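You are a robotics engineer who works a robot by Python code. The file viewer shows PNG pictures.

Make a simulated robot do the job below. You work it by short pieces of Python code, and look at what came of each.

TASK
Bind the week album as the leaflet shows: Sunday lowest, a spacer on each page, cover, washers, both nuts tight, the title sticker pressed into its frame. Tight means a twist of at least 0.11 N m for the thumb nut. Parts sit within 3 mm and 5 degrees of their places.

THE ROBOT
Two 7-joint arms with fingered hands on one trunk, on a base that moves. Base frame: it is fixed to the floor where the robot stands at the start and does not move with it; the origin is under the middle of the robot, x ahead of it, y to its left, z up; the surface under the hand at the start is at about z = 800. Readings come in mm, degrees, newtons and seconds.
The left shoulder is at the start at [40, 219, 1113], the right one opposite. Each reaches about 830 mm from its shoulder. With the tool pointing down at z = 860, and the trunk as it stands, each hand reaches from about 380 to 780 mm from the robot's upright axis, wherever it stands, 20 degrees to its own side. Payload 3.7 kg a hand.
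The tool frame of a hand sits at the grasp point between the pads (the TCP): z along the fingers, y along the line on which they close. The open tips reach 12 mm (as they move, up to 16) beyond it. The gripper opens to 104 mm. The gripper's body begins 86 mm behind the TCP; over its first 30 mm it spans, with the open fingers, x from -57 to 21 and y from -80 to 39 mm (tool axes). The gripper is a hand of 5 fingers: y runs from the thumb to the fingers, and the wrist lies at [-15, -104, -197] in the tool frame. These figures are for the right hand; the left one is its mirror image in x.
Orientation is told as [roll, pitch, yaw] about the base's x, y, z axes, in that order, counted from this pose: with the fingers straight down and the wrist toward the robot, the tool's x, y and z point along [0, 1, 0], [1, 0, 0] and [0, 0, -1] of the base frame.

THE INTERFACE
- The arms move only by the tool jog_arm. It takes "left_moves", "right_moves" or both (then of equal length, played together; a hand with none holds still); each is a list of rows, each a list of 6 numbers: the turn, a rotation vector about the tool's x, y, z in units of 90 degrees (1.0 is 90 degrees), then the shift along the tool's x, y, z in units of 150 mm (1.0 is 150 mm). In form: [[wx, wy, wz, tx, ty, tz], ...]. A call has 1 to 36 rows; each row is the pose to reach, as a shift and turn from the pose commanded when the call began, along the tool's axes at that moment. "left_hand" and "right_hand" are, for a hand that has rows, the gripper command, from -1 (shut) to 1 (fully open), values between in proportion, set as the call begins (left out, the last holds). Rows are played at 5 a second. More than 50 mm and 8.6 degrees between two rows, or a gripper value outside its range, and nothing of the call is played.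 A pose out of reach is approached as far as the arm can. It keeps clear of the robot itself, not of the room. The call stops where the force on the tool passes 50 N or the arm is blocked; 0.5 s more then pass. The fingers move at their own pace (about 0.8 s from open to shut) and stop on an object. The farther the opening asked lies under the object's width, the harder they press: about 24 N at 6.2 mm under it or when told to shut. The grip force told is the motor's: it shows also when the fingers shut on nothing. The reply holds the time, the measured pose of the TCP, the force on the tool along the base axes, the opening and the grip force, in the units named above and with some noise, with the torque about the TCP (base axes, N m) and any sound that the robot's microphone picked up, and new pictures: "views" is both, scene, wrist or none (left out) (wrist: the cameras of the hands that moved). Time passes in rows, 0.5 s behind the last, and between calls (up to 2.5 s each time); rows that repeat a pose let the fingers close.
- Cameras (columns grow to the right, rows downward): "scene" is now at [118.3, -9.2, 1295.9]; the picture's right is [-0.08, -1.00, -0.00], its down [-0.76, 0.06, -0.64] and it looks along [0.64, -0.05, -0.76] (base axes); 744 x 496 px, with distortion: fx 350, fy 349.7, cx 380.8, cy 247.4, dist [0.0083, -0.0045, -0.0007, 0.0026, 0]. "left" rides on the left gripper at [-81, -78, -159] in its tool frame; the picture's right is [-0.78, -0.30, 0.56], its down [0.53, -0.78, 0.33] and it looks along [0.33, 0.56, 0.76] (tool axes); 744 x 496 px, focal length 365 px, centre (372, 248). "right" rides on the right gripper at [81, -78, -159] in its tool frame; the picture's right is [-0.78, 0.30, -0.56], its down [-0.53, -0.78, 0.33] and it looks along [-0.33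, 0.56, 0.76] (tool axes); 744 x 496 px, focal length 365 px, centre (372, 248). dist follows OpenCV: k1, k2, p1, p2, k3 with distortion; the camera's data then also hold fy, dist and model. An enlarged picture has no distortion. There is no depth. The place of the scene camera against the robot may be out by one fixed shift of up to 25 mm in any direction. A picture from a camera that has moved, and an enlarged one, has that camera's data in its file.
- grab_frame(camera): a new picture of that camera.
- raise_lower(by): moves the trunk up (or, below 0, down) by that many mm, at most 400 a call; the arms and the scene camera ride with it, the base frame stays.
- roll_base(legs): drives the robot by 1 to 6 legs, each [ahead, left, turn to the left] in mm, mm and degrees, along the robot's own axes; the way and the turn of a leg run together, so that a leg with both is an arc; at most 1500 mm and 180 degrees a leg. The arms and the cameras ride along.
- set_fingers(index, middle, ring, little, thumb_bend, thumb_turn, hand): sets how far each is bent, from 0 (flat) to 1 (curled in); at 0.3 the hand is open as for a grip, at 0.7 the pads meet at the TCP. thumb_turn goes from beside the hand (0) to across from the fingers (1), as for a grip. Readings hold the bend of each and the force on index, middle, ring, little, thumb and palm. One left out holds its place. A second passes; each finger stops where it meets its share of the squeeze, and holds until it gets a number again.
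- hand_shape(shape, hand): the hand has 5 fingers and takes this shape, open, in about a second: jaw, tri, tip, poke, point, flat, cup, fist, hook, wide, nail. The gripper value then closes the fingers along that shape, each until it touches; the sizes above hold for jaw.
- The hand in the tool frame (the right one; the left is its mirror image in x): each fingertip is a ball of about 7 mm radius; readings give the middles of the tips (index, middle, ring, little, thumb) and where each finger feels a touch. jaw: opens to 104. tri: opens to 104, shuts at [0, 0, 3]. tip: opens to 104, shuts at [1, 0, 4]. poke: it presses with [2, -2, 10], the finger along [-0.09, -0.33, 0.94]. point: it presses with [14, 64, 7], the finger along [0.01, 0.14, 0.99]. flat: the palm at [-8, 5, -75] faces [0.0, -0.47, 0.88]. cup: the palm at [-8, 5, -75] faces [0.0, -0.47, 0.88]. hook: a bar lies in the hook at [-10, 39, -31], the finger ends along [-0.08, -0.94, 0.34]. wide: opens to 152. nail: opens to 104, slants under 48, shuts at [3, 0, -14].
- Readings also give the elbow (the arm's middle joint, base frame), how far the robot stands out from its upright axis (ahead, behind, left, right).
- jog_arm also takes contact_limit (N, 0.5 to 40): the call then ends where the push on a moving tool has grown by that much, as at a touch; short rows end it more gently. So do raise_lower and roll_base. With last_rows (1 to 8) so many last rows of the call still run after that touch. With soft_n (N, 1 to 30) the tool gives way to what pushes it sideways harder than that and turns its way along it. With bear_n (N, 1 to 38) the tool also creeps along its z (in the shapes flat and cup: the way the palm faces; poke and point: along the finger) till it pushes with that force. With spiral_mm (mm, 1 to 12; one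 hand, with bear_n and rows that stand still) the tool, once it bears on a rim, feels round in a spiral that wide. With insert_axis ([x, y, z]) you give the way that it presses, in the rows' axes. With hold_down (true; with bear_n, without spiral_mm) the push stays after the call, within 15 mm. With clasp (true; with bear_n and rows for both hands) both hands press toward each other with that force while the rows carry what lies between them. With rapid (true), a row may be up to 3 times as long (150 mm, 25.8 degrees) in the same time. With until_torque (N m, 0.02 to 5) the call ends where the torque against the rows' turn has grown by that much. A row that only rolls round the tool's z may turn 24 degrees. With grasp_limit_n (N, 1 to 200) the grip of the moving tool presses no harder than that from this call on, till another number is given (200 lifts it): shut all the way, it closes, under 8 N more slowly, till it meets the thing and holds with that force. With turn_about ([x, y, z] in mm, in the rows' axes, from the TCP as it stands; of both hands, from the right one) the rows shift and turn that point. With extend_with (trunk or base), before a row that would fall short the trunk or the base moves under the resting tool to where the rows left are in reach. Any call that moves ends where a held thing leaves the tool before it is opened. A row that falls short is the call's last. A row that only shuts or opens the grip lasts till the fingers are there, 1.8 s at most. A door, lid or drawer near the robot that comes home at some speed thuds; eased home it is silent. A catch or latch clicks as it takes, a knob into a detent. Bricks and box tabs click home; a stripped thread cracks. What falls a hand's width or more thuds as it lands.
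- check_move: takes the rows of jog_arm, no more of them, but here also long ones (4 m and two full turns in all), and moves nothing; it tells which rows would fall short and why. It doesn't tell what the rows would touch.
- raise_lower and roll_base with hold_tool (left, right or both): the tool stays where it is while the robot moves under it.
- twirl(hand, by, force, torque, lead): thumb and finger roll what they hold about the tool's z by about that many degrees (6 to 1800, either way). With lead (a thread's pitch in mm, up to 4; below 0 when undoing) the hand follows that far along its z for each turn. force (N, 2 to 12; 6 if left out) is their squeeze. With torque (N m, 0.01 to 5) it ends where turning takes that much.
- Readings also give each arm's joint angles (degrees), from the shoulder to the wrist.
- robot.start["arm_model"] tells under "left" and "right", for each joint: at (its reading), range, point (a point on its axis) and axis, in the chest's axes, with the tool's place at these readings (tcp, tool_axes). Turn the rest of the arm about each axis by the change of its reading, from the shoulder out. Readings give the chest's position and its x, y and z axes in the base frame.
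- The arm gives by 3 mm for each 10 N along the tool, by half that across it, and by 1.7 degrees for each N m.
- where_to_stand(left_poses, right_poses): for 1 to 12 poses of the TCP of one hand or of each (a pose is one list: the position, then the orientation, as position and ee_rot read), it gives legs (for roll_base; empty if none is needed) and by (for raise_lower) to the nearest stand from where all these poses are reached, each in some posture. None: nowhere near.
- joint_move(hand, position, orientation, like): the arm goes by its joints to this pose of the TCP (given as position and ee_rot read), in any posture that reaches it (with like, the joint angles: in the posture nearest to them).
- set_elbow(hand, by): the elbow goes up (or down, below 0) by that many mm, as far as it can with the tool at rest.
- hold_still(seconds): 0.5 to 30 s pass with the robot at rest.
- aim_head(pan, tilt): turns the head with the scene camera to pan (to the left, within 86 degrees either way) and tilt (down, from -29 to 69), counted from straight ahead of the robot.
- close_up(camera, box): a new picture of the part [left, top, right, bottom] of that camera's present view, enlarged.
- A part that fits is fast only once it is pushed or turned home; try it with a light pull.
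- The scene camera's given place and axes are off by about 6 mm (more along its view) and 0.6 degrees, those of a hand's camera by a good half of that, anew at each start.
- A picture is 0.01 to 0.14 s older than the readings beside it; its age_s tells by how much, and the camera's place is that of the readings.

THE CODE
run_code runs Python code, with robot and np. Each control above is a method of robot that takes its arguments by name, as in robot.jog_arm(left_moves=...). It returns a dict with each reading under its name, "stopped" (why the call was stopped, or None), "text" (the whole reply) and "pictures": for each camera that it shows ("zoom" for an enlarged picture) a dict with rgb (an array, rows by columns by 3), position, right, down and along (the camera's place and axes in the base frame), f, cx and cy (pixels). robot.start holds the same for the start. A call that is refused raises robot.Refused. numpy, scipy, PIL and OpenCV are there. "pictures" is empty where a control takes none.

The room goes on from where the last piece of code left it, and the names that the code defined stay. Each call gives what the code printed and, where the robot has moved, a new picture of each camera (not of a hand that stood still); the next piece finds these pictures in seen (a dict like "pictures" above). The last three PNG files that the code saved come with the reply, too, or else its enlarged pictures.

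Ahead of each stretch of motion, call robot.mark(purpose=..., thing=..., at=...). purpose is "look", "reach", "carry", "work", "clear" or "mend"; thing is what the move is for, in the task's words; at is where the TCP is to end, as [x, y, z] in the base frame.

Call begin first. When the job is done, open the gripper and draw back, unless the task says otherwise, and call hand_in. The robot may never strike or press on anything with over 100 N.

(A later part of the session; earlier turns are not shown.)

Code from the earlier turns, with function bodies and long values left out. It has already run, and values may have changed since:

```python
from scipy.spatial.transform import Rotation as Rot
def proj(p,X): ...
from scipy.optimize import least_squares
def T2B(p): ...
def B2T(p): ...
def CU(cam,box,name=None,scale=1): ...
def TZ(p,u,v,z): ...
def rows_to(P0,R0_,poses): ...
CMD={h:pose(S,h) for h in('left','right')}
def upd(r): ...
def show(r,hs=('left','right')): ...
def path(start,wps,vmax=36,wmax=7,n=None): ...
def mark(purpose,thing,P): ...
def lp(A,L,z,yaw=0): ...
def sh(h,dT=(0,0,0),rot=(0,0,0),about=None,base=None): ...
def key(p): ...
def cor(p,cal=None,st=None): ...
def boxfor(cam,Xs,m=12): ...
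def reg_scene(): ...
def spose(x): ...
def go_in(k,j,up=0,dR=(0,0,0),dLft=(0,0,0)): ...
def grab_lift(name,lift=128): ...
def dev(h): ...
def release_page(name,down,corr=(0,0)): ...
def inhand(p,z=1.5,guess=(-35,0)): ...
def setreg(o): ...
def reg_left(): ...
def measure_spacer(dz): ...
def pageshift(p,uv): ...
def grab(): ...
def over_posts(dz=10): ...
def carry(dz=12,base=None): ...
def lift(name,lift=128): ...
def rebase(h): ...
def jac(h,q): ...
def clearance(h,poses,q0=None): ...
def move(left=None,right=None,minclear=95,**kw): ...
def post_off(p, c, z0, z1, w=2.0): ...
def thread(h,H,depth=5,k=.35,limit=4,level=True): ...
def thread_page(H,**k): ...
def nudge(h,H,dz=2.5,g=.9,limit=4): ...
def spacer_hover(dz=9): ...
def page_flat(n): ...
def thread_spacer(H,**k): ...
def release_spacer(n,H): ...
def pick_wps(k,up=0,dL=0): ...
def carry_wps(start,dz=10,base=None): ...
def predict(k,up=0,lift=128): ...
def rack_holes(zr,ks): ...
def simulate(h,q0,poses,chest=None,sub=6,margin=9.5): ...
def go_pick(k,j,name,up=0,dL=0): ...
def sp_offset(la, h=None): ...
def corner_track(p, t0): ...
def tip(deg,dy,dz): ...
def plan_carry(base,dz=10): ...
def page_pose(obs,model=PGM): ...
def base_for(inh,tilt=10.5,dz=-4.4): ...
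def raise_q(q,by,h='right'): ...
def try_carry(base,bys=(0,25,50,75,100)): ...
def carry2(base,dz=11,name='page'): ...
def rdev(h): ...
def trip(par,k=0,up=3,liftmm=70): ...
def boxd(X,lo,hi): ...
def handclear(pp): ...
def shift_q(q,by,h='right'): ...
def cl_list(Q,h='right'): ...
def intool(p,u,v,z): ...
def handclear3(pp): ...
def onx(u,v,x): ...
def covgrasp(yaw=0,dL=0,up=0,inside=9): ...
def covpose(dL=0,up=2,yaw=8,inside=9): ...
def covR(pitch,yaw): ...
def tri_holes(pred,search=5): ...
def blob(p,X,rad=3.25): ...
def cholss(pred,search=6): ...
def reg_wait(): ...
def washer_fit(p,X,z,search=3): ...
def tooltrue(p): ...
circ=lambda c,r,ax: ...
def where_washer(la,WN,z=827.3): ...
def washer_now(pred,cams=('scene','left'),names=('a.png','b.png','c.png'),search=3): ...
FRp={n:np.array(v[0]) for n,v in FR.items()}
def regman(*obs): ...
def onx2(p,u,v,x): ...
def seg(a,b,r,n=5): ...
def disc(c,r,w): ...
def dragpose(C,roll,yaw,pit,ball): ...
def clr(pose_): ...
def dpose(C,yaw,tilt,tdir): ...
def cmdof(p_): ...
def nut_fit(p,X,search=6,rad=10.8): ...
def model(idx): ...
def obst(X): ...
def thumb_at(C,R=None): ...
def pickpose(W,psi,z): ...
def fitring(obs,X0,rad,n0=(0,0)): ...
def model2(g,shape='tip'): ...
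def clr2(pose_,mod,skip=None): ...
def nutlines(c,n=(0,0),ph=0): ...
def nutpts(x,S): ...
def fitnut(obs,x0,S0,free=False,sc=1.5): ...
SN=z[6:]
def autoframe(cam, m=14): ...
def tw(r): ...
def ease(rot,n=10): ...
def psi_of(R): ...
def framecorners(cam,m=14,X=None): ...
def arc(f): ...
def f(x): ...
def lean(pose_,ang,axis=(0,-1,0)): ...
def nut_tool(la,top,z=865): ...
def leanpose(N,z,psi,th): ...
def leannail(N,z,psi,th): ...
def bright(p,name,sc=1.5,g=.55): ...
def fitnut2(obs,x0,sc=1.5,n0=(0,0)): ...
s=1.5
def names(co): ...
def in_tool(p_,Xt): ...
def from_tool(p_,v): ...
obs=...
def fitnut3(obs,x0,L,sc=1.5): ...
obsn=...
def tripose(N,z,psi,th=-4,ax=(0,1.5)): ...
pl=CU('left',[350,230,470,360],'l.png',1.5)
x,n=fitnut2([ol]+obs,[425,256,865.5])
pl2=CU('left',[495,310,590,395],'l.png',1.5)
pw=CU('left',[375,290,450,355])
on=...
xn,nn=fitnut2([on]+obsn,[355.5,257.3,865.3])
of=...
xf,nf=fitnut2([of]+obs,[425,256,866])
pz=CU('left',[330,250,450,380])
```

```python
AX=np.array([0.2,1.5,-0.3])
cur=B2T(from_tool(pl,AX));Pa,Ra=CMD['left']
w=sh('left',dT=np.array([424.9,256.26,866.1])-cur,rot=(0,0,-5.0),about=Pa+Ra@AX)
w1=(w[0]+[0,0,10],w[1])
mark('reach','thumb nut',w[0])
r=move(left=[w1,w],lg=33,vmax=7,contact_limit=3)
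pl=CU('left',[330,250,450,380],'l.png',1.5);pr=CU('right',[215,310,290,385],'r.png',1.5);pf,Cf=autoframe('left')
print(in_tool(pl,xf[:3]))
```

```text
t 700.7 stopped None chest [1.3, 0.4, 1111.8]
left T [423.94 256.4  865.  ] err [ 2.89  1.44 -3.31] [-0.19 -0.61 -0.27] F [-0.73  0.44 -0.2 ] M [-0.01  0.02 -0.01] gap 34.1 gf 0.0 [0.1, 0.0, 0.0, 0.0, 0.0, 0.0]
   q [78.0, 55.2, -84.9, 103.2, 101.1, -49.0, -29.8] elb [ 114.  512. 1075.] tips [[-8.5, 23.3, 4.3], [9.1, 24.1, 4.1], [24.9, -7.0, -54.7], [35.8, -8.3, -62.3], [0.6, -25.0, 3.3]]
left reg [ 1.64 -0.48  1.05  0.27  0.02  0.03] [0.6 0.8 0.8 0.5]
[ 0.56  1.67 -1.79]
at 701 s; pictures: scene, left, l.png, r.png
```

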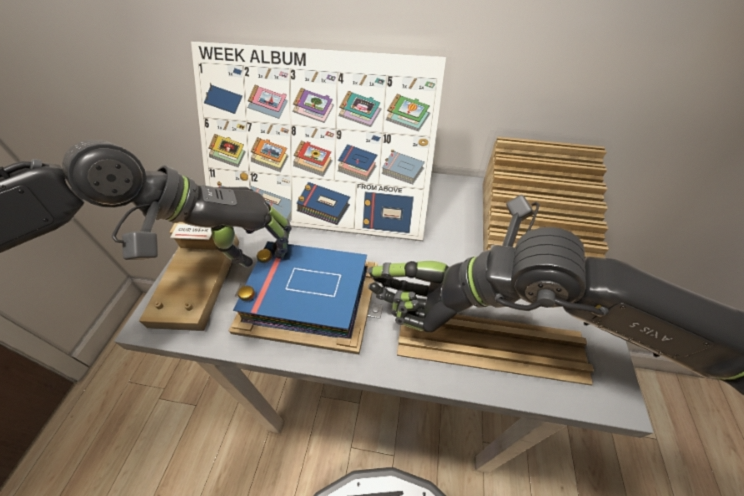

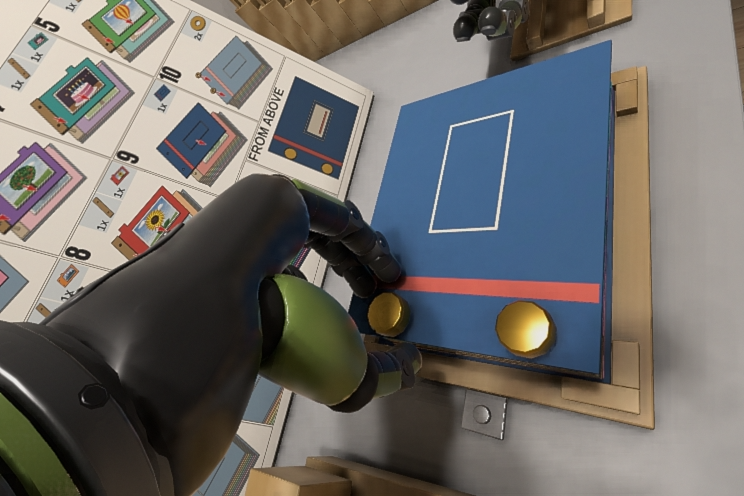

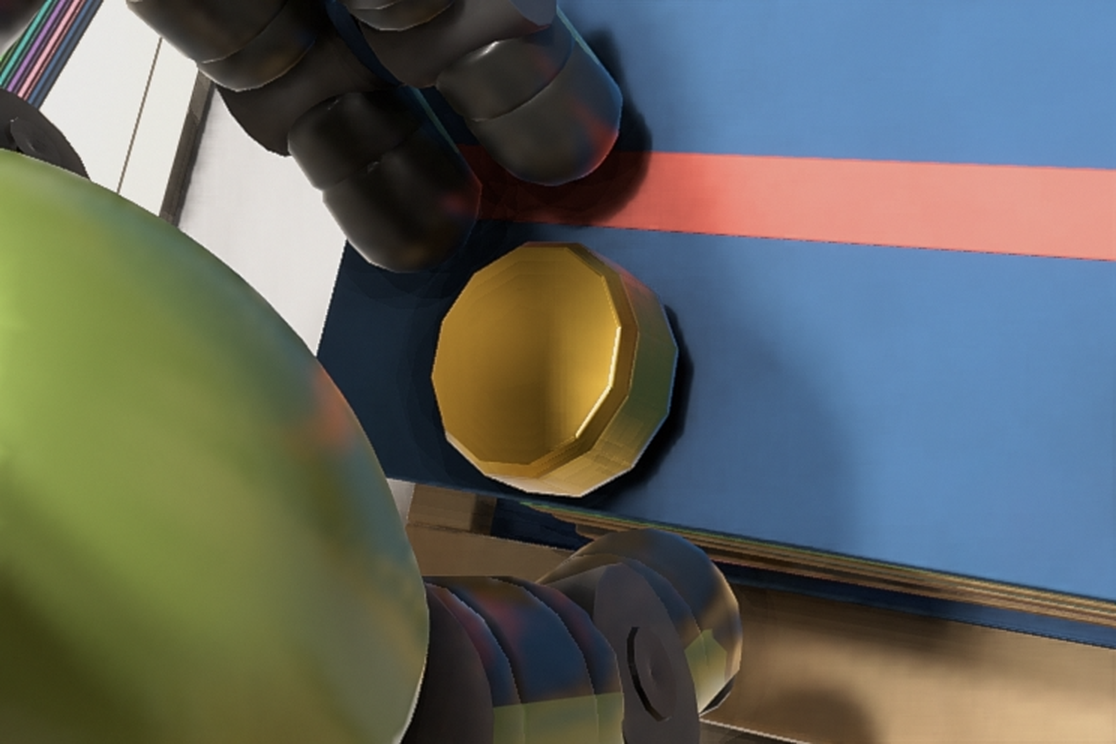

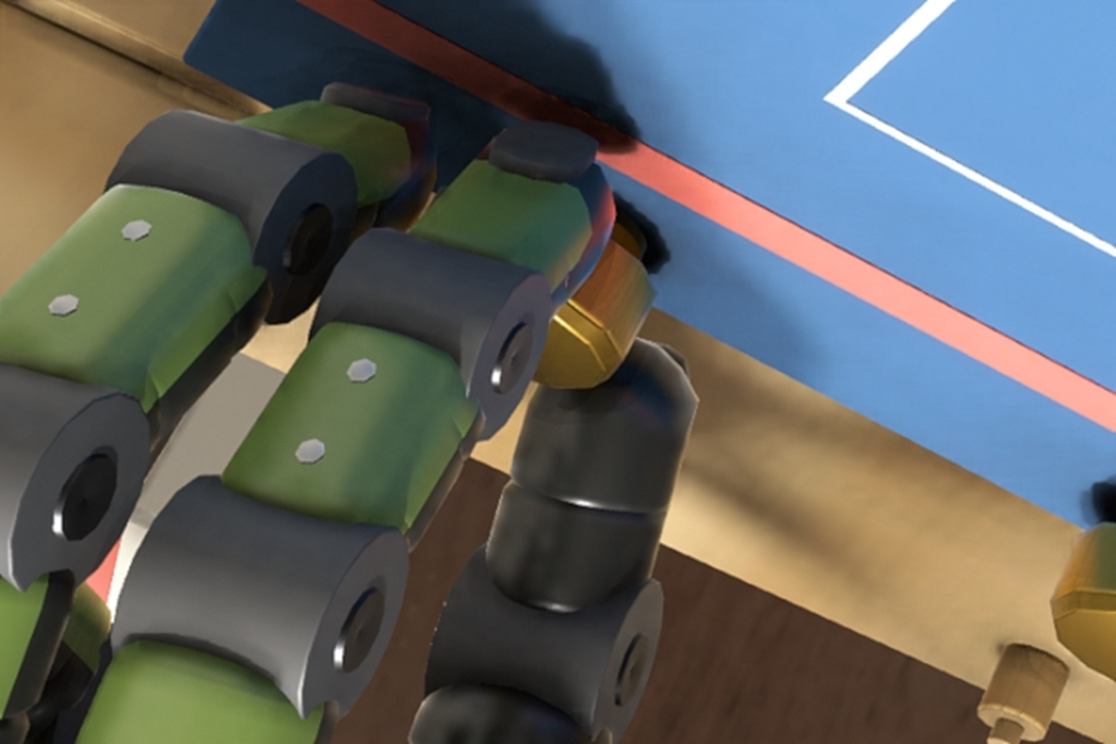

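```python
w=sh('left',dT=(0,0,0.9))
mark('work','thumb nut',w[0])
r=move(left=[w]*8,raw=True,lg=8,grasp_limit_n=200)
pl=CU('left',[330,250,450,380],'l.png',1.5);pr=CU('right',[215,310,290,385],'r.png',1.5);pf,Cf=autoframe('left')
print(in_tool(pl,xf[:3]),r['left_mean force'])
```

```text
t 703.4 stopped None chest [1.5, 0.5, 1111.8]
left T [424.68 255.86 866.5 ] err [ 3.64  0.91 -2.71] [-0.22 -0.39 -0.29] F [-1.43 -0.45  0.3 ] M [ 0.02  0.03 -0.01] gap 14.1 gf 24.2 [10.0, 12.4, 0.1, 0.0, 22.1, 0.1]
   q [78.1, 55.2, -84.8, 103.2, 101.1, -49.2, -29.5] elb [ 114.  512. 1075.] tips [[-8.5, 14.2, 2.5], [8.7, 15.1, 3.9], [25.1, -5.2, -65.5], [37.1, -5.8, -70.9], [-1.0, -14.3, 1.7]]
  >> left_touch: [[-6.9, 9.4, 2.4], [6.7, 11.6, 2.0], -, -, [0.5, -9.9, 2.0]]
left reg [ 0.84  1.93  0.    0.39 -0.04 -0.23] [1.2 1.4 1.  1.2]
[ 0.38  2.87 -1.46] [-1.49, 0.15, 0.02]
at 703 s; pictures: scene, left, l.png, r.png
```

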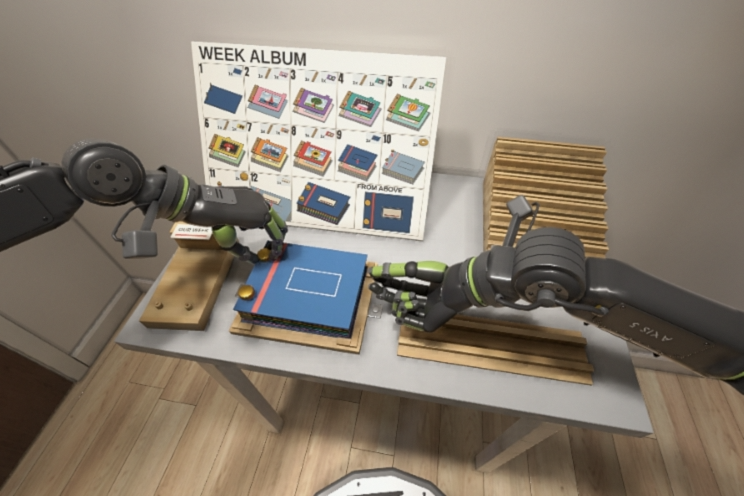

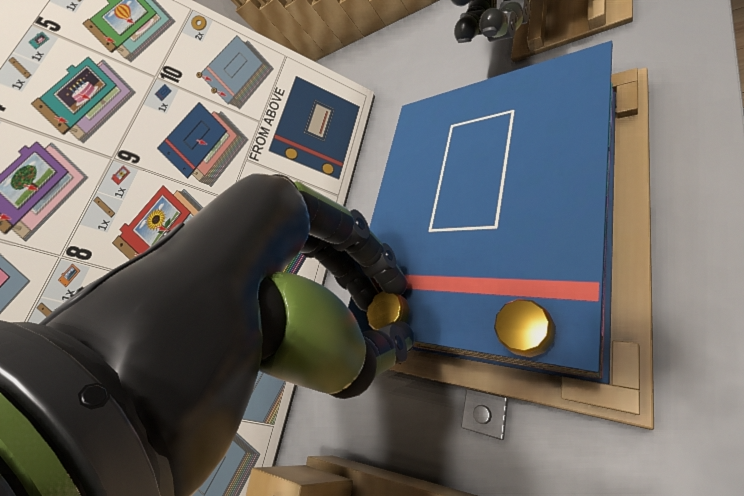

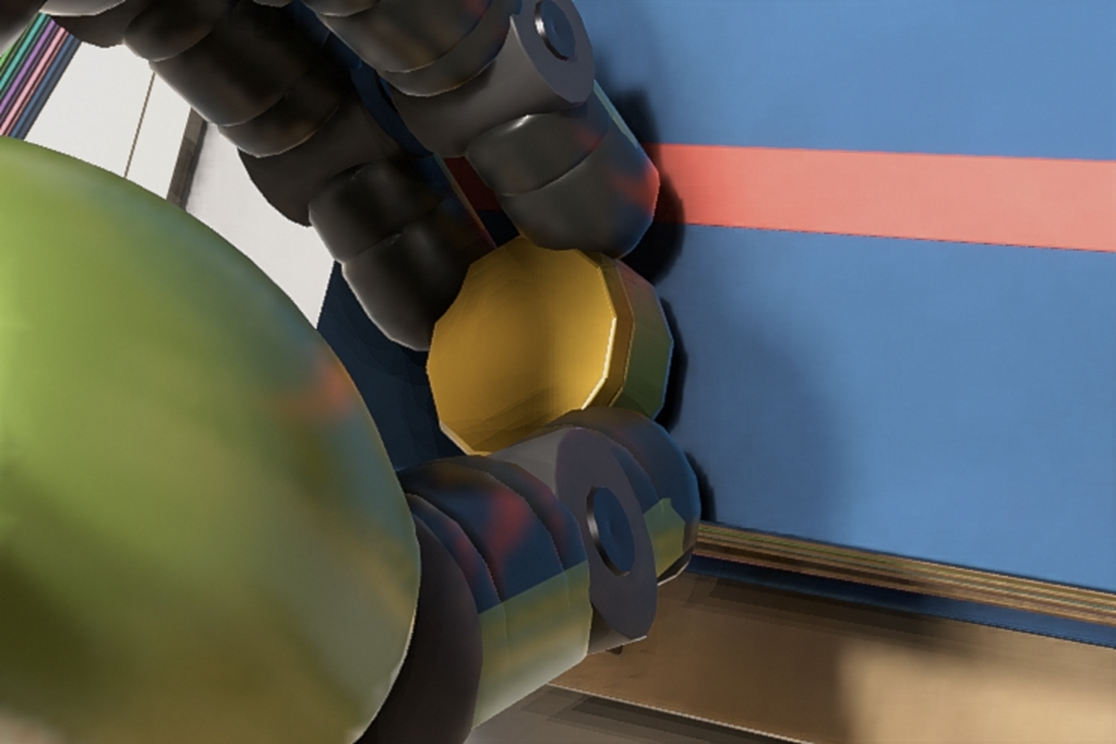

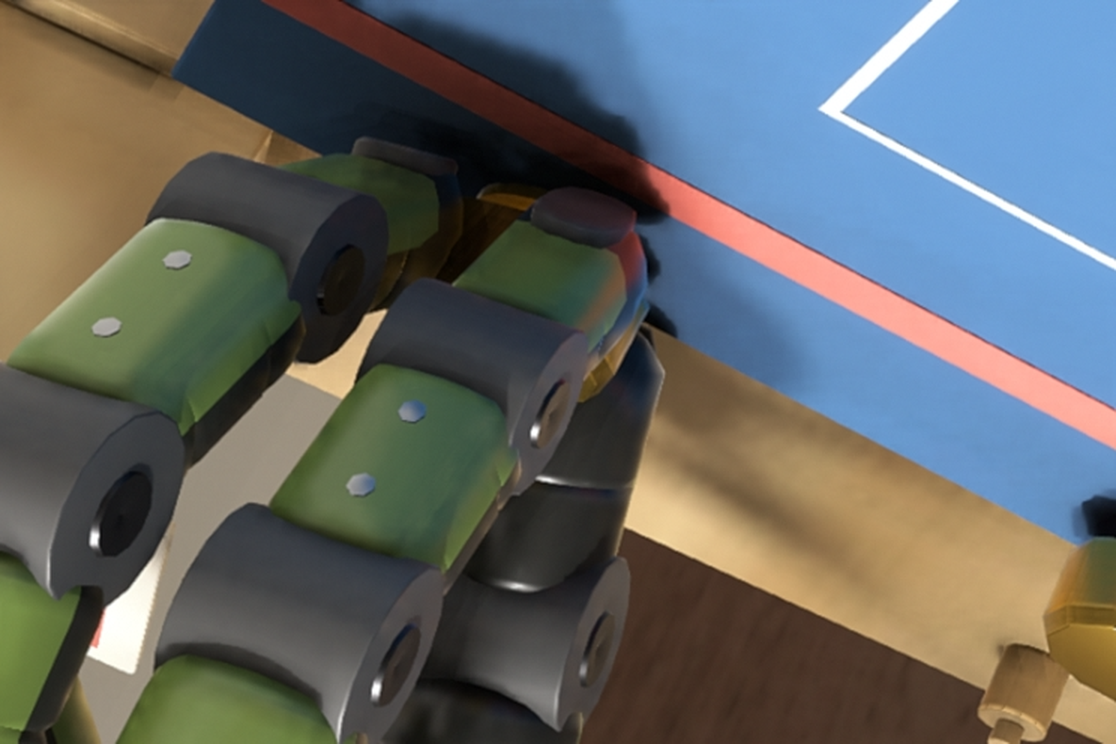

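```python
AX=np.array([0.2,1.8,0]);Pa,Ra=CMD['left'];axp=Pa+Ra@AX
def nutphase(p_,pts,z=866.1):
    N_=np.array([TZ(p_,u/1.5,v/1.5,z) for u,v in pts]);f_=lambda y:np.linalg.norm(N_[:,:2]-y,axis=1)-SN[0]
    c_=least_squares(f_,N_[:,:2].mean(0)).x
    ph=np.degrees(np.angle(np.exp(12j*np.arctan2(*(N_[:,:2]-c_).T[::-1])).mean()))/12;return c_.round(2),round(ph%30,1)
print(nutphase(pl,[(597,265),(615,320),(607,377),(440,426),(427,373),(438,320),(470,267)]))
base_g=CMD['left']
ws=[sh('left',rot=(0,0,-a_),about=axp) for a_ in np.arange(1.5,9.1,1.5)]
mark('work','thumb nut',ws[-1][0])
r=move(left=ws,raw=True,until_torque=0.14)
pl=CU('left',[330,250,450,380],'l.png',1.5);pr=CU('right',[215,310,290,385],'r.png',1.5);pf,Cf=autoframe('left')
```

```text
(array([425.26, 256.71]), np.float64(19.0))
t 705.6 stopped None chest [1.2, 0.3, 1111.8]
left T [422.75 256.21 866.2 ] err [ 1.47  1.09 -3.01] [ 0.17 -0.36  0.03] F [-3.81 -0.83  0.1 ] M [0.07 0.07 0.14] gap 14.1 gf 24.4 [9.2, 17.0, 0.0, 0.0, 22.4, 0.0]
   q [77.0, 53.0, -82.5, 98.7, 107.9, -55.0, -42.4] elb [ 122.  505. 1069.] tips [[-10.4, 13.0, 2.6], [8.2, 16.4, 3.6], [25.1, -5.2, -65.5], [37.1, -5.8, -70.9], [-1.8, -12.4, 1.7]]
  >> left_touch: [[-7.3, 10.1, 1.8], [6.6, 12.6, 2.2], -, -, [-0.5, -8.7, 1.6]]
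left reg [ 1.34  3.01  1.01  0.22 -0.11 -0.4 ] [1.6 1.4 1.3 1.4]
at 706 s; pictures: scene, left, l.png, r.png
```

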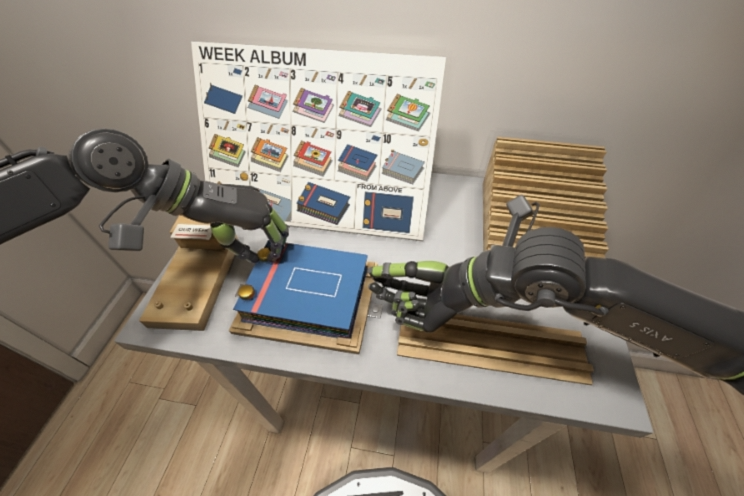

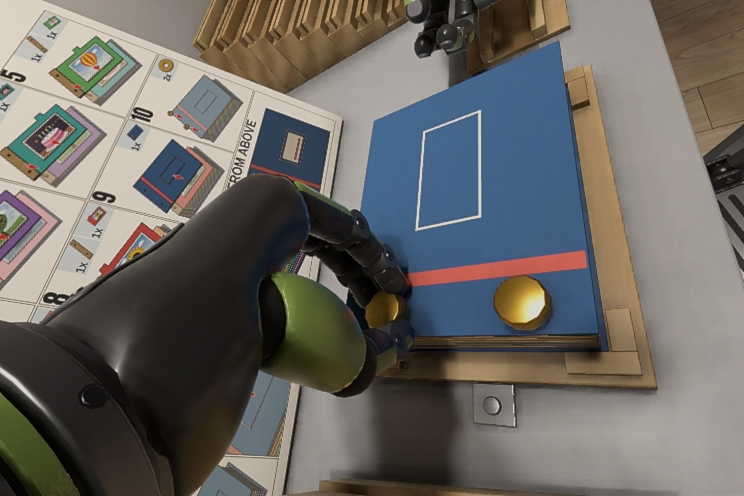

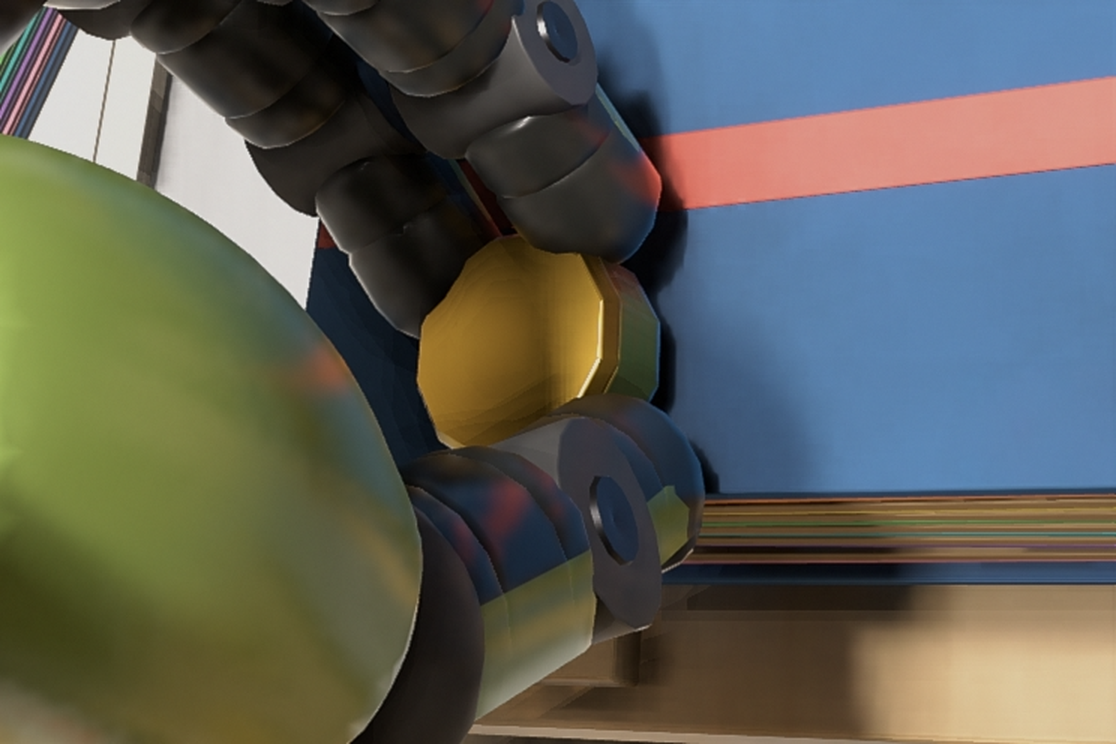

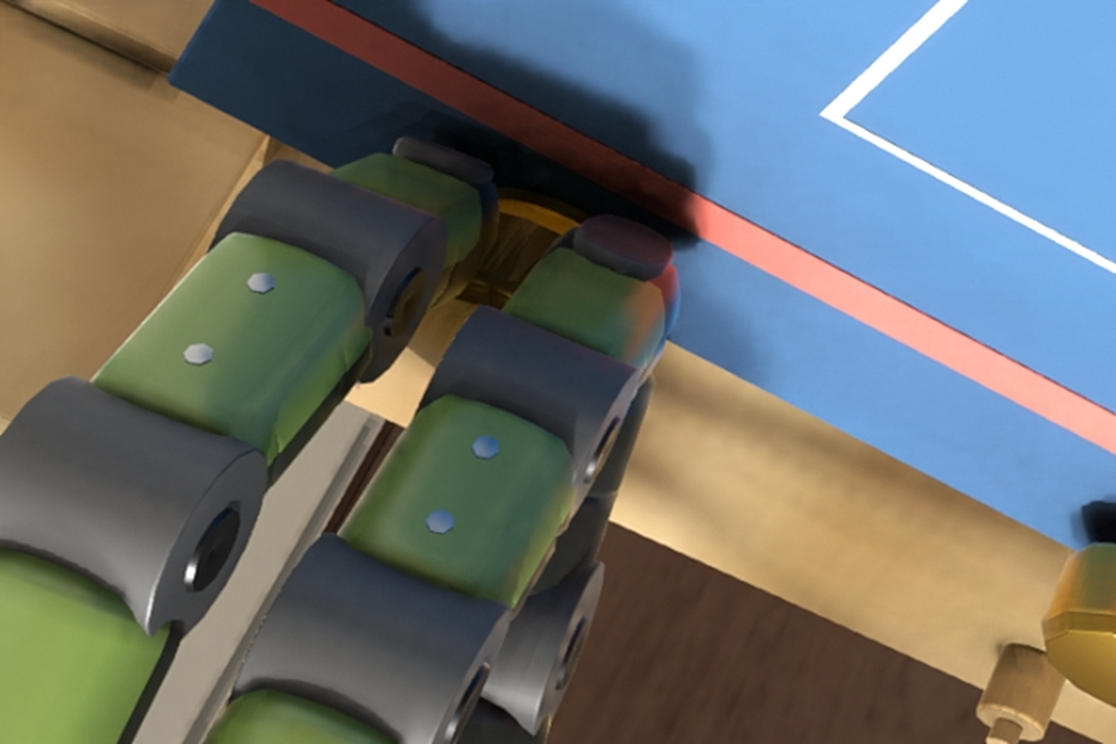

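```python
print(nutphase(pl,[(580,255),(604,305),(599,361),(437,431),(417,380),(421,321),(468,260)]))
Ms=[B2T(r['left_moment'])]
for i in range(2):
    r=upd(robot.hold_still(seconds=0.5));Ms.append(B2T(r['left_moment']))
print(np.array(Ms),B2T(r['left_mean force']),r['left_finger forces'],r['left_fingertips'])
pl=CU('left',[330,250,450,380],'l.png',1.5);pf,Cf=autoframe('left');pw=CU('left',[358,283,418,343]);bright(pw,'l2.png')
```

```text
(array([427.46, 254.14]), np.float64(15.4))
[[ 0.07  0.07  0.14]
 [ 0.06  0.09  0.15]
 [-0.09  0.07  0.04]] [-2.69 -0.21 -0.33] [12.5, 14.9, 0.0, 0.0, 18.0, 0.0] [[-9.1, 13.0, 4.4], [7.7, 15.1, 4.2], [25.1, -5.2, -65.5], [37.1, -5.8, -70.9], [4.3, -13.6, 2.4]]
left reg [ 1.64  2.8   0.54  0.39 -0.21 -0.48] [1.8 1.8 1.4 1.7]
at 707 s; pictures: scene, l.png, l2.png
```

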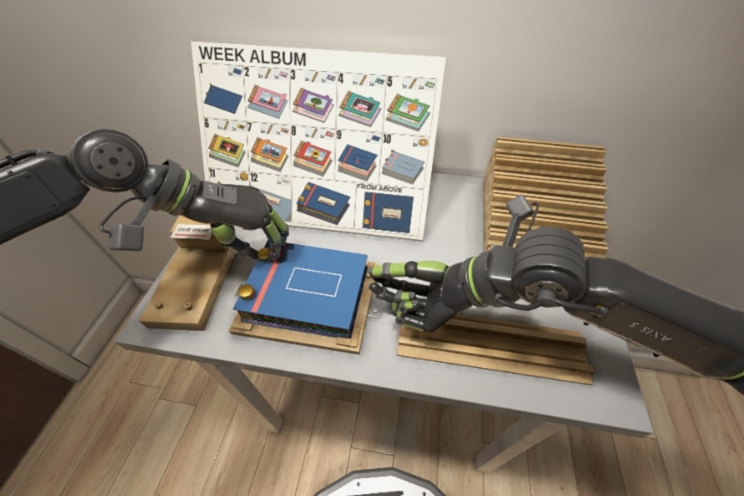

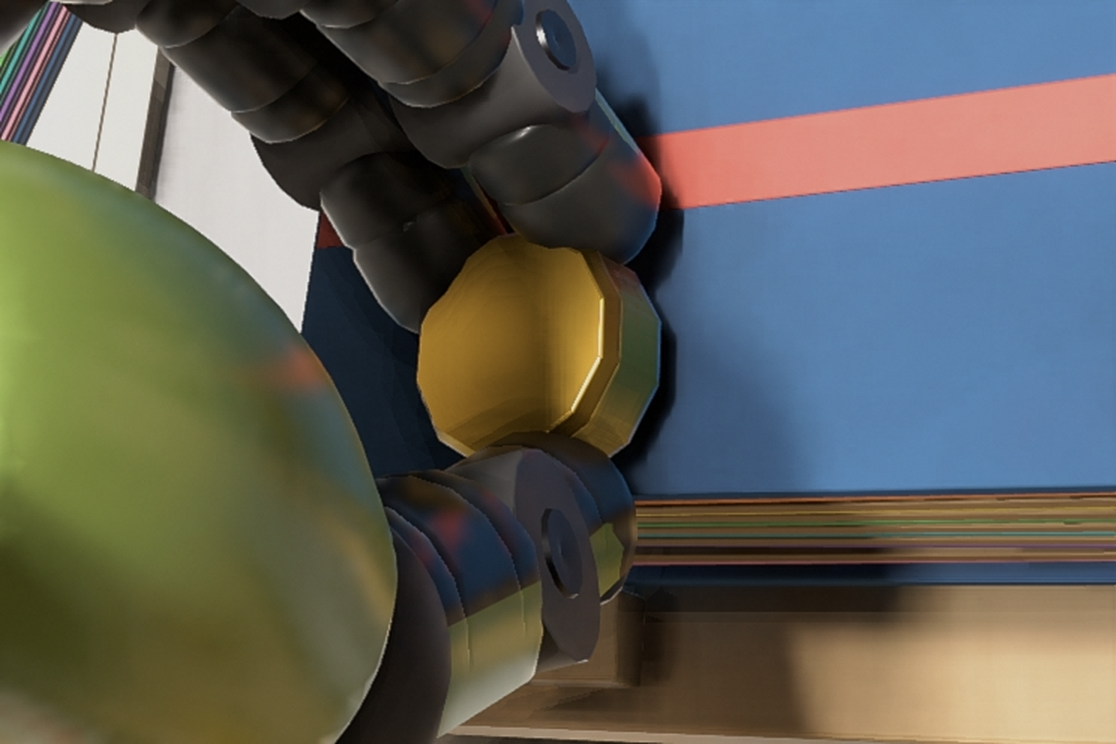

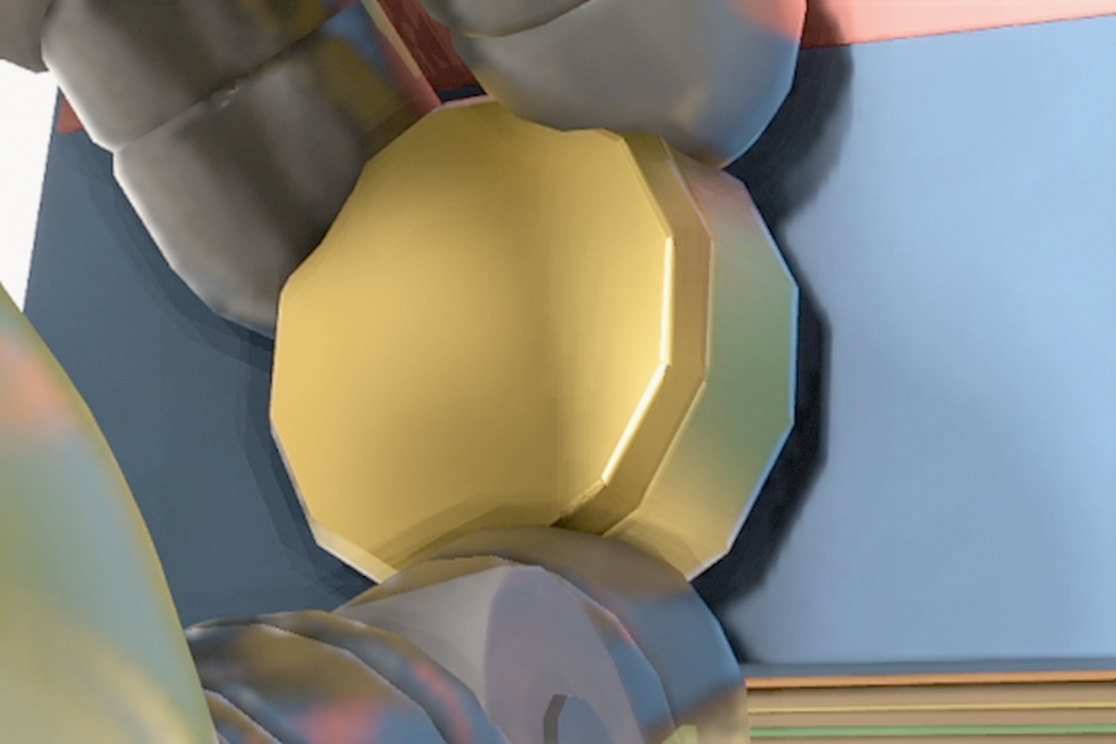

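```python
print(nutphase(pw,[(620,135),(671,238),(666,364),(604,484),(310,518),(272,420),(281,292)]))
a_,b_=TZ(pl,682/s,208/s,853.5),TZ(pl,1116/s,162/s,853.5);print(a_,b_,np.degrees(np.arctan2(*(a_-b_)[1::-1])))
a_,b_=TZ(pl,640/s,495/s,853.5),TZ(pl,1116/s,490/s,853.5);print(a_,b_,np.degrees(np.arctan2(*(a_-b_)[1::-1])))
a_,b_=TZ(pz,620/s,237/s,853.5),TZ(pz,1116/s,352/s,853.5)
print(a_,b_)
reg_scene();pc,Cs=framecorners('scene');print([TZ(pc,*c,853.6).round(2) for c in Cs])
a=CU('scene',[222,300,272,345],'a.png',1.2);b=CU('left',[400,290,680,440],'b.png',1.5)
```

```text
(array([425.87, 256.36]), np.float64(17.4))
[416.97 237.94 853.5 ] [373.37 238.93 853.5 ] -1.3100084399369936
[419.95 266.07 853.5 ] [374.42 267.29 853.5 ] -1.5267120345768426
[444.77 237.03 853.5 ] [386.5  240.89 853.5 ]
scene reg [ 0.04  0.04 -0.01 -0.    0.   -0.  ] {'c2': 0.2, 'c3': 0.1, 'jNL': 0.3}
[array([416.78, 205.87, 853.6 ]), array([414.48, 128.82, 853.6 ]), array([374.22, 129.52, 853.6 ]), array([376.35, 206.55, 853.6 ])]
at 707 s; pictures: a.png, b.png
```

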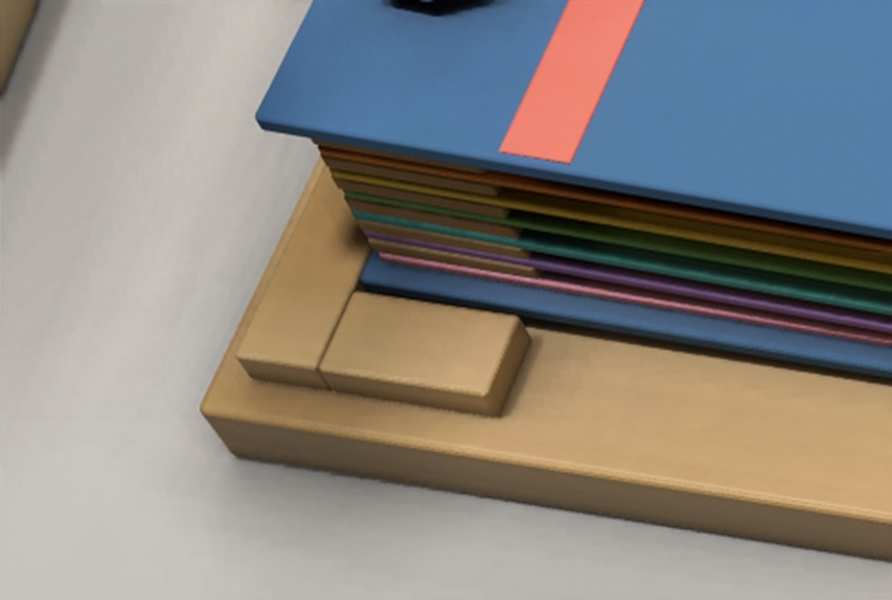

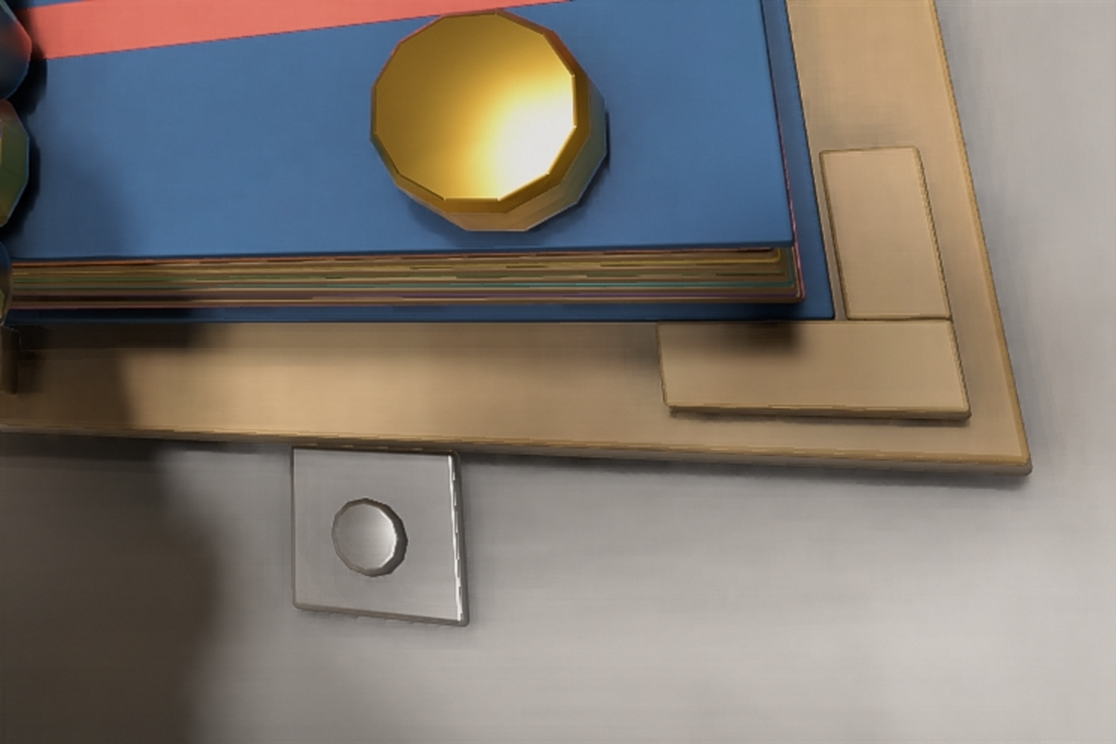

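```python
def nailpose(A,L,zs,psi,th=0,mid=(-2.2,-0.8)):
    # nails' level zs, pinch middle over (A,L)
    P_,R_=lp(A,L,zs,psi);R2=R_@Rot.from_rotvec(np.radians([th,0,0])).as_matrix()
    return (P_-R2@np.array([mid[0],mid[1],-8.5]),R2)
print([ (j['range']) for j in robot.start['arm_model']['left']['joints']] if 'joints' in robot.start['arm_model']['left'] else robot.start['arm_model']['left'])
w0=sh('left',rot=(0,0,4),about=axp);w1=sh('left',dT=(0,2,24),rot=(0,0,12),about=axp)
wh=nailpose(450,387,905,96.3);wg=nailpose(450,387,867.5,96.3)
wc=nailpose(420,280,900,93);wp=nailpose(394.5,168,853.5,89.1)
pp=path(CMD['left'],[w0,w1,wh])+path(wh,[wg])+path(wg,[wh,wc,nailpose(394.5,168,880,89.1),wp])
c,Q,E=clearance('left',pp);print(c);print(np.array(Q)[::4].round());print(np.array(E)[::4].round(),np.array(Q)[-1],np.array(E)[-1])
print(robot.check_move(left_moves=rows_to(*CMD['left'],[w0,w1,wh,wg,wh,wc,nailpose(394.5,168,880,89.1),wp]))['text'])
```

```text
{'at': [103.99, 20.0, -60.57, 98.17, 70.02, -112.62, 68.51], 'range': [[-66.0, 170.0], [-23.0, 147.0], [-147.0, 147.0], [2.0, 144.0], [-164.0, 164.0], [-115.0, 115.0], [-172.0, 172.0]], 'point': [[38.7, 152.1, 0.4], [38.7, 220.6, 0.3], [125.4, 253.2, 22.0], [331.2, 312.9, 83.6], [353.3, 236.9, 137.7], [360.9, 66.1, 239.7], [394.1, 66.0, 195.8]], 'axis': [[0.0, -1.0, 0.0013], [-0.243, 0.0013, 0.97], [-0.9115, -0.3423, -0.2279], [0.3746, -0.4628, -0.8034], [-0.0383, 0.858, -0.5122], [-0.7426, -0.3674, -0.56], [-0.6025, 0.0012, 0.7981]], 'slides': [False, False, False, False, False, False, False], 'tcp': [465.6, 50.8, 42.5], 'tool_axes': [[-0.0001, 1.0, -0.0016], [1.0, 0.0001, 0.0009], [0.0009, -0.0016, -1.0]]}
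244.67787538975892
[[ 78.  54. -83. 101. 106. -53. -37.]
 [ 83.  59. -87. 112.  83. -49.   4.]
 [ 84.  62. -87. 112.  66. -56.  35.]
 [ 84.  62. -88. 107.  61. -59.  45.]
 [ 85.  62. -87. 108.  62. -61.  45.]
 [ 84.  50. -88. 124.  52. -73.  67.]
 [ 79.  39. -92. 126.  41. -78.  78.]]
[[ 122.  509. 1070.]
 [  97.  522. 1092.]
 [  84.  526. 1096.]
 [  84.  526. 1094.]
 [  85.  526. 1098.]
 [ 142.  500. 1089.]
 [ 191.  462. 1059.]] [ 78.58  38.73 -92.48 125.72  41.08 -77.79  77.65] [ 190.67  462.13 1059.34]
every row is in reach
left fingertips at the last pose, as now bent (base frame): [[438.0, 60.0, 839.0], [445.0, 77.0, 839.0], [429.0, 98.0, 909.0], [432.0, 110.0, 914.0], [417.0, 80.0, 841.0]]
at 707 s; pictures: scene
```

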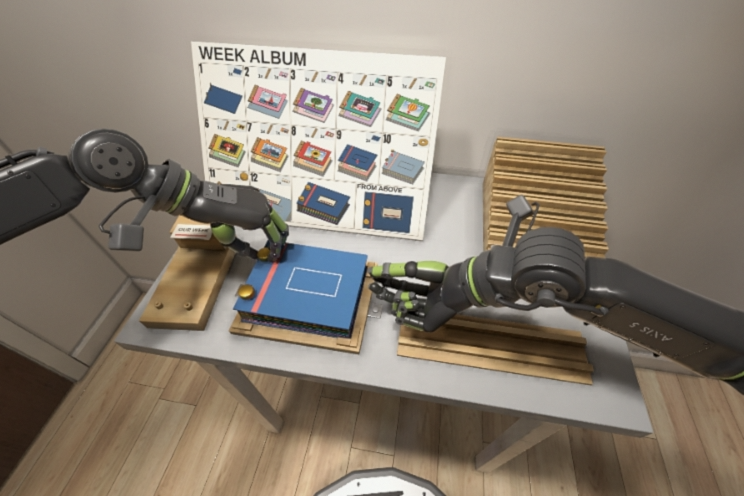

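```python
w0=sh('left',dT=(-0.7,0.3,0),rot=(0,0,1),about=axp);w1=sh('left',dT=(0,2,22),rot=(0,0,8),about=axp)
wh=nailpose(450,387,905,96.3);wh=(wh[0]-T2B([2.5,1.5,-2]),wh[1])
mark('clear','thumb nut',w1[0])
pp=[w0,w0]+path(w0,[w1,wh],vmax=30)
r=move(left=pp[:5],raw=True,lg=40,quiet=True) if False else None
mark('reach','title sticker',wh[0])
r=move(left=pp,raw=True,lg=40,quiet=True)
r=upd(robot.hand_shape(shape='nail',hand='left'));show(r,['left'])
reg_scene();pc,Cs=framecorners('scene');print([TZ(pc,*c,853.6).round(2) for c in Cs])
a=CU('scene',[222,290,282,345],'a.png',1.2)
pl=CU('left',[330,230,510,400],'l.png',1.5)
pr=CU('right',boxfor('right',[T2B([420,387,860]),T2B([490,387,900])],10),'r.png',1.5)
```

```text
t 711.7 stopped None chest [1.3, 1.1, 1111.6]
left T [453.4  388.43 895.7 ] err [ 5.35  0.66 -2.8 ] [-0.06 -0.41 -0.4 ] F [ 0.29 -0.34 -0.2 ] M [ 0.01 -0.03  0.  ] gap 97.9 gf 0.1 [0.0, 0.0, 0.0, 0.0, 0.0, 0.0]
   q [86.5, 62.2, -89.2, 106.8, 62.7, -59.3, 44.2] elb [  83.  524. 1105.] tips [[-1.4, 59.4, 2.2], [8.6, -3.0, -44.9], [24.6, -7.2, -56.4], [36.1, -8.0, -62.1], [0.1, -58.8, 1.6]]
scene reg [ 0.02  0.07  0.01 -0.01  0.   -0.  ] {'c1': 0.9, 'c2': 0.1, 'c3': 0.1, 'jNL': 0.2}
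[array([415.31, 205.75, 853.6 ]), array([414.1 , 129.46, 853.6 ]), array([373.91, 130.13, 853.6 ]), array([375.08, 206.44, 853.6 ])]
at 713 s; pictures: scene, left, a.png, l.png, r.png
```

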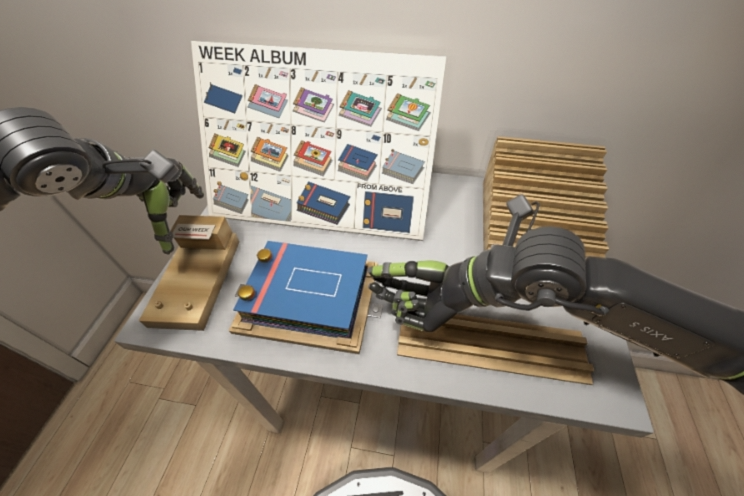

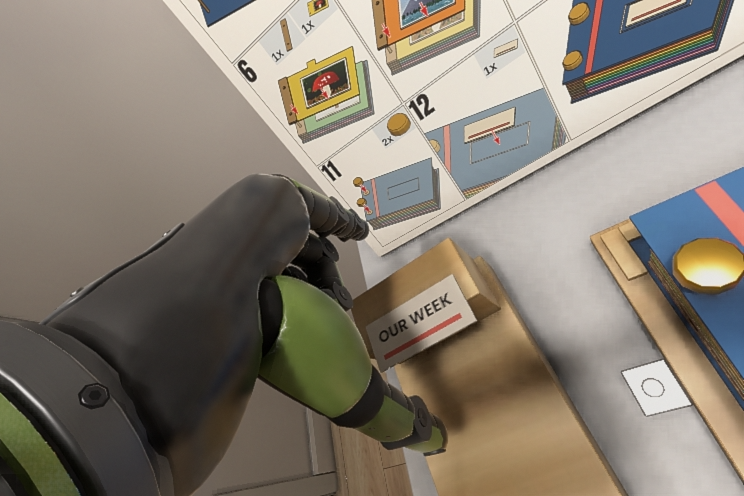

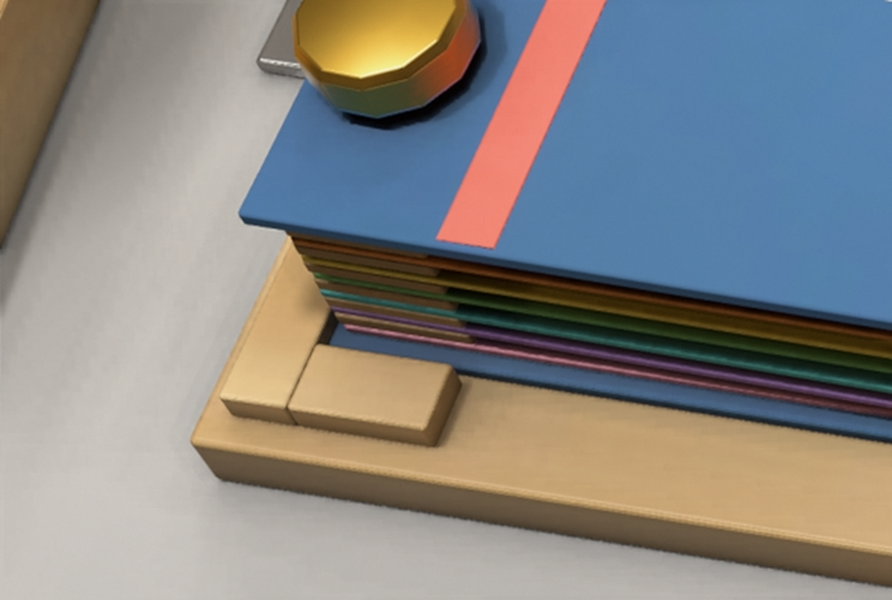

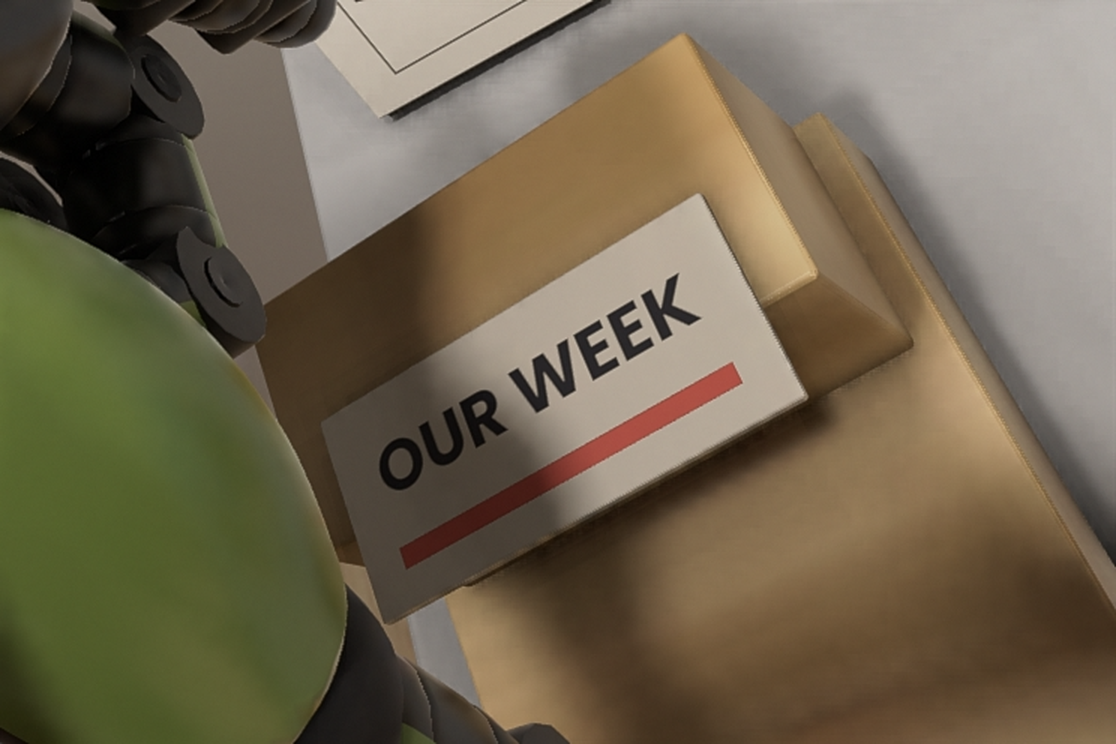

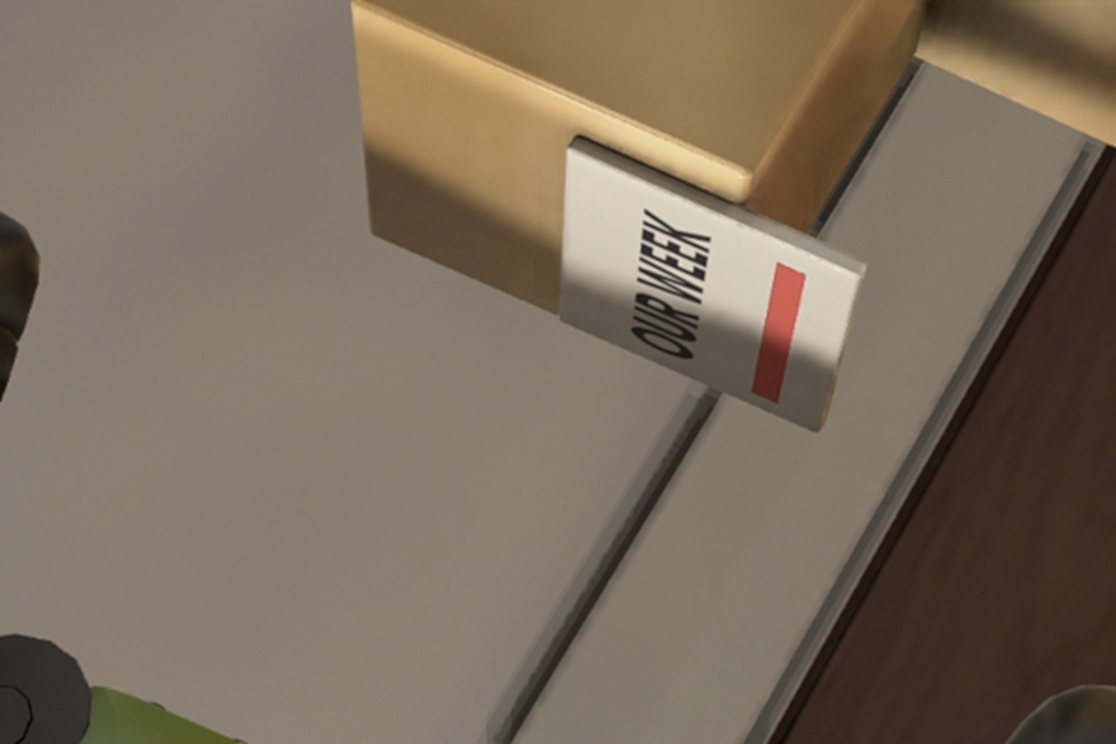

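```python
ps=CU('scene',[165,212,225,252],'s.png',1.5)
pg=CU('right',boxfor('right',[T2B(FRp[k]) for k in ['fTL','fTR','fBR','fBL']],14),'r2.png',1.5)
def stk(y,W=64,H=30):
    Rz=Rot.from_euler('xyz',[y[4] if len(y)>4 else 0,y[5] if len(y)>5 else 0,y[3]],degrees=True).as_matrix()
    return np.array(y[:3])+np.array([[H/2,-W/2,0],[-H/2,-W/2,0],[-H/2,W/2,0],[H/2,W/2,0]])@Rz.T   # FR NR NL FL
def fitstk(obs,y0,sc=1.5,size=False,fix=None):
    def f(y):
        X_=stk(y[:-2],*y[-2:]) if size else stk(y);o=[]
        for p_,uv in obs:
            for k,c_ in enumerate(uv):
                if c_ is not None: o+=list(proj(cor(p_),T2B(X_[k]))-np.array(c_)/sc)
        return np.array(o)
    b=least_squares(f,np.r_[y0,64,30] if size else y0);print('sticker',b.x.round(2),'res',np.linalg.norm(b.fun.reshape(-1,2),axis=1).round(1));return b.x
oL=(pl,[(699,194),(806,397),(386,622),(322,424)]);oR=(pr,[(570,148),(862,276),(820,430),(560,319)])
yl=fitstk([oL],[450,387,869,6]);yr=fitstk([oR],[450,387,869,6]);yb=fitstk([oL,oR],[450,387,869,6],size=True)
print(in_tool(pl,yl[:3]))
```

```text
sticker [449.8  387.3  869.64   6.21] res [0.6 1.  1.3 1. ]
sticker [449.35 388.51 868.61   6.02] res [0.3 1.2 0.7 1.6]
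sticker [449.59 387.52 868.92   6.07  64.29  29.81] res [3.3 2.  2.6 1.6 1.8 2.6 1.7 1.4]
[-2.64 -1.68 26.25]
at 716 s; pictures: s.png, r2.png
```

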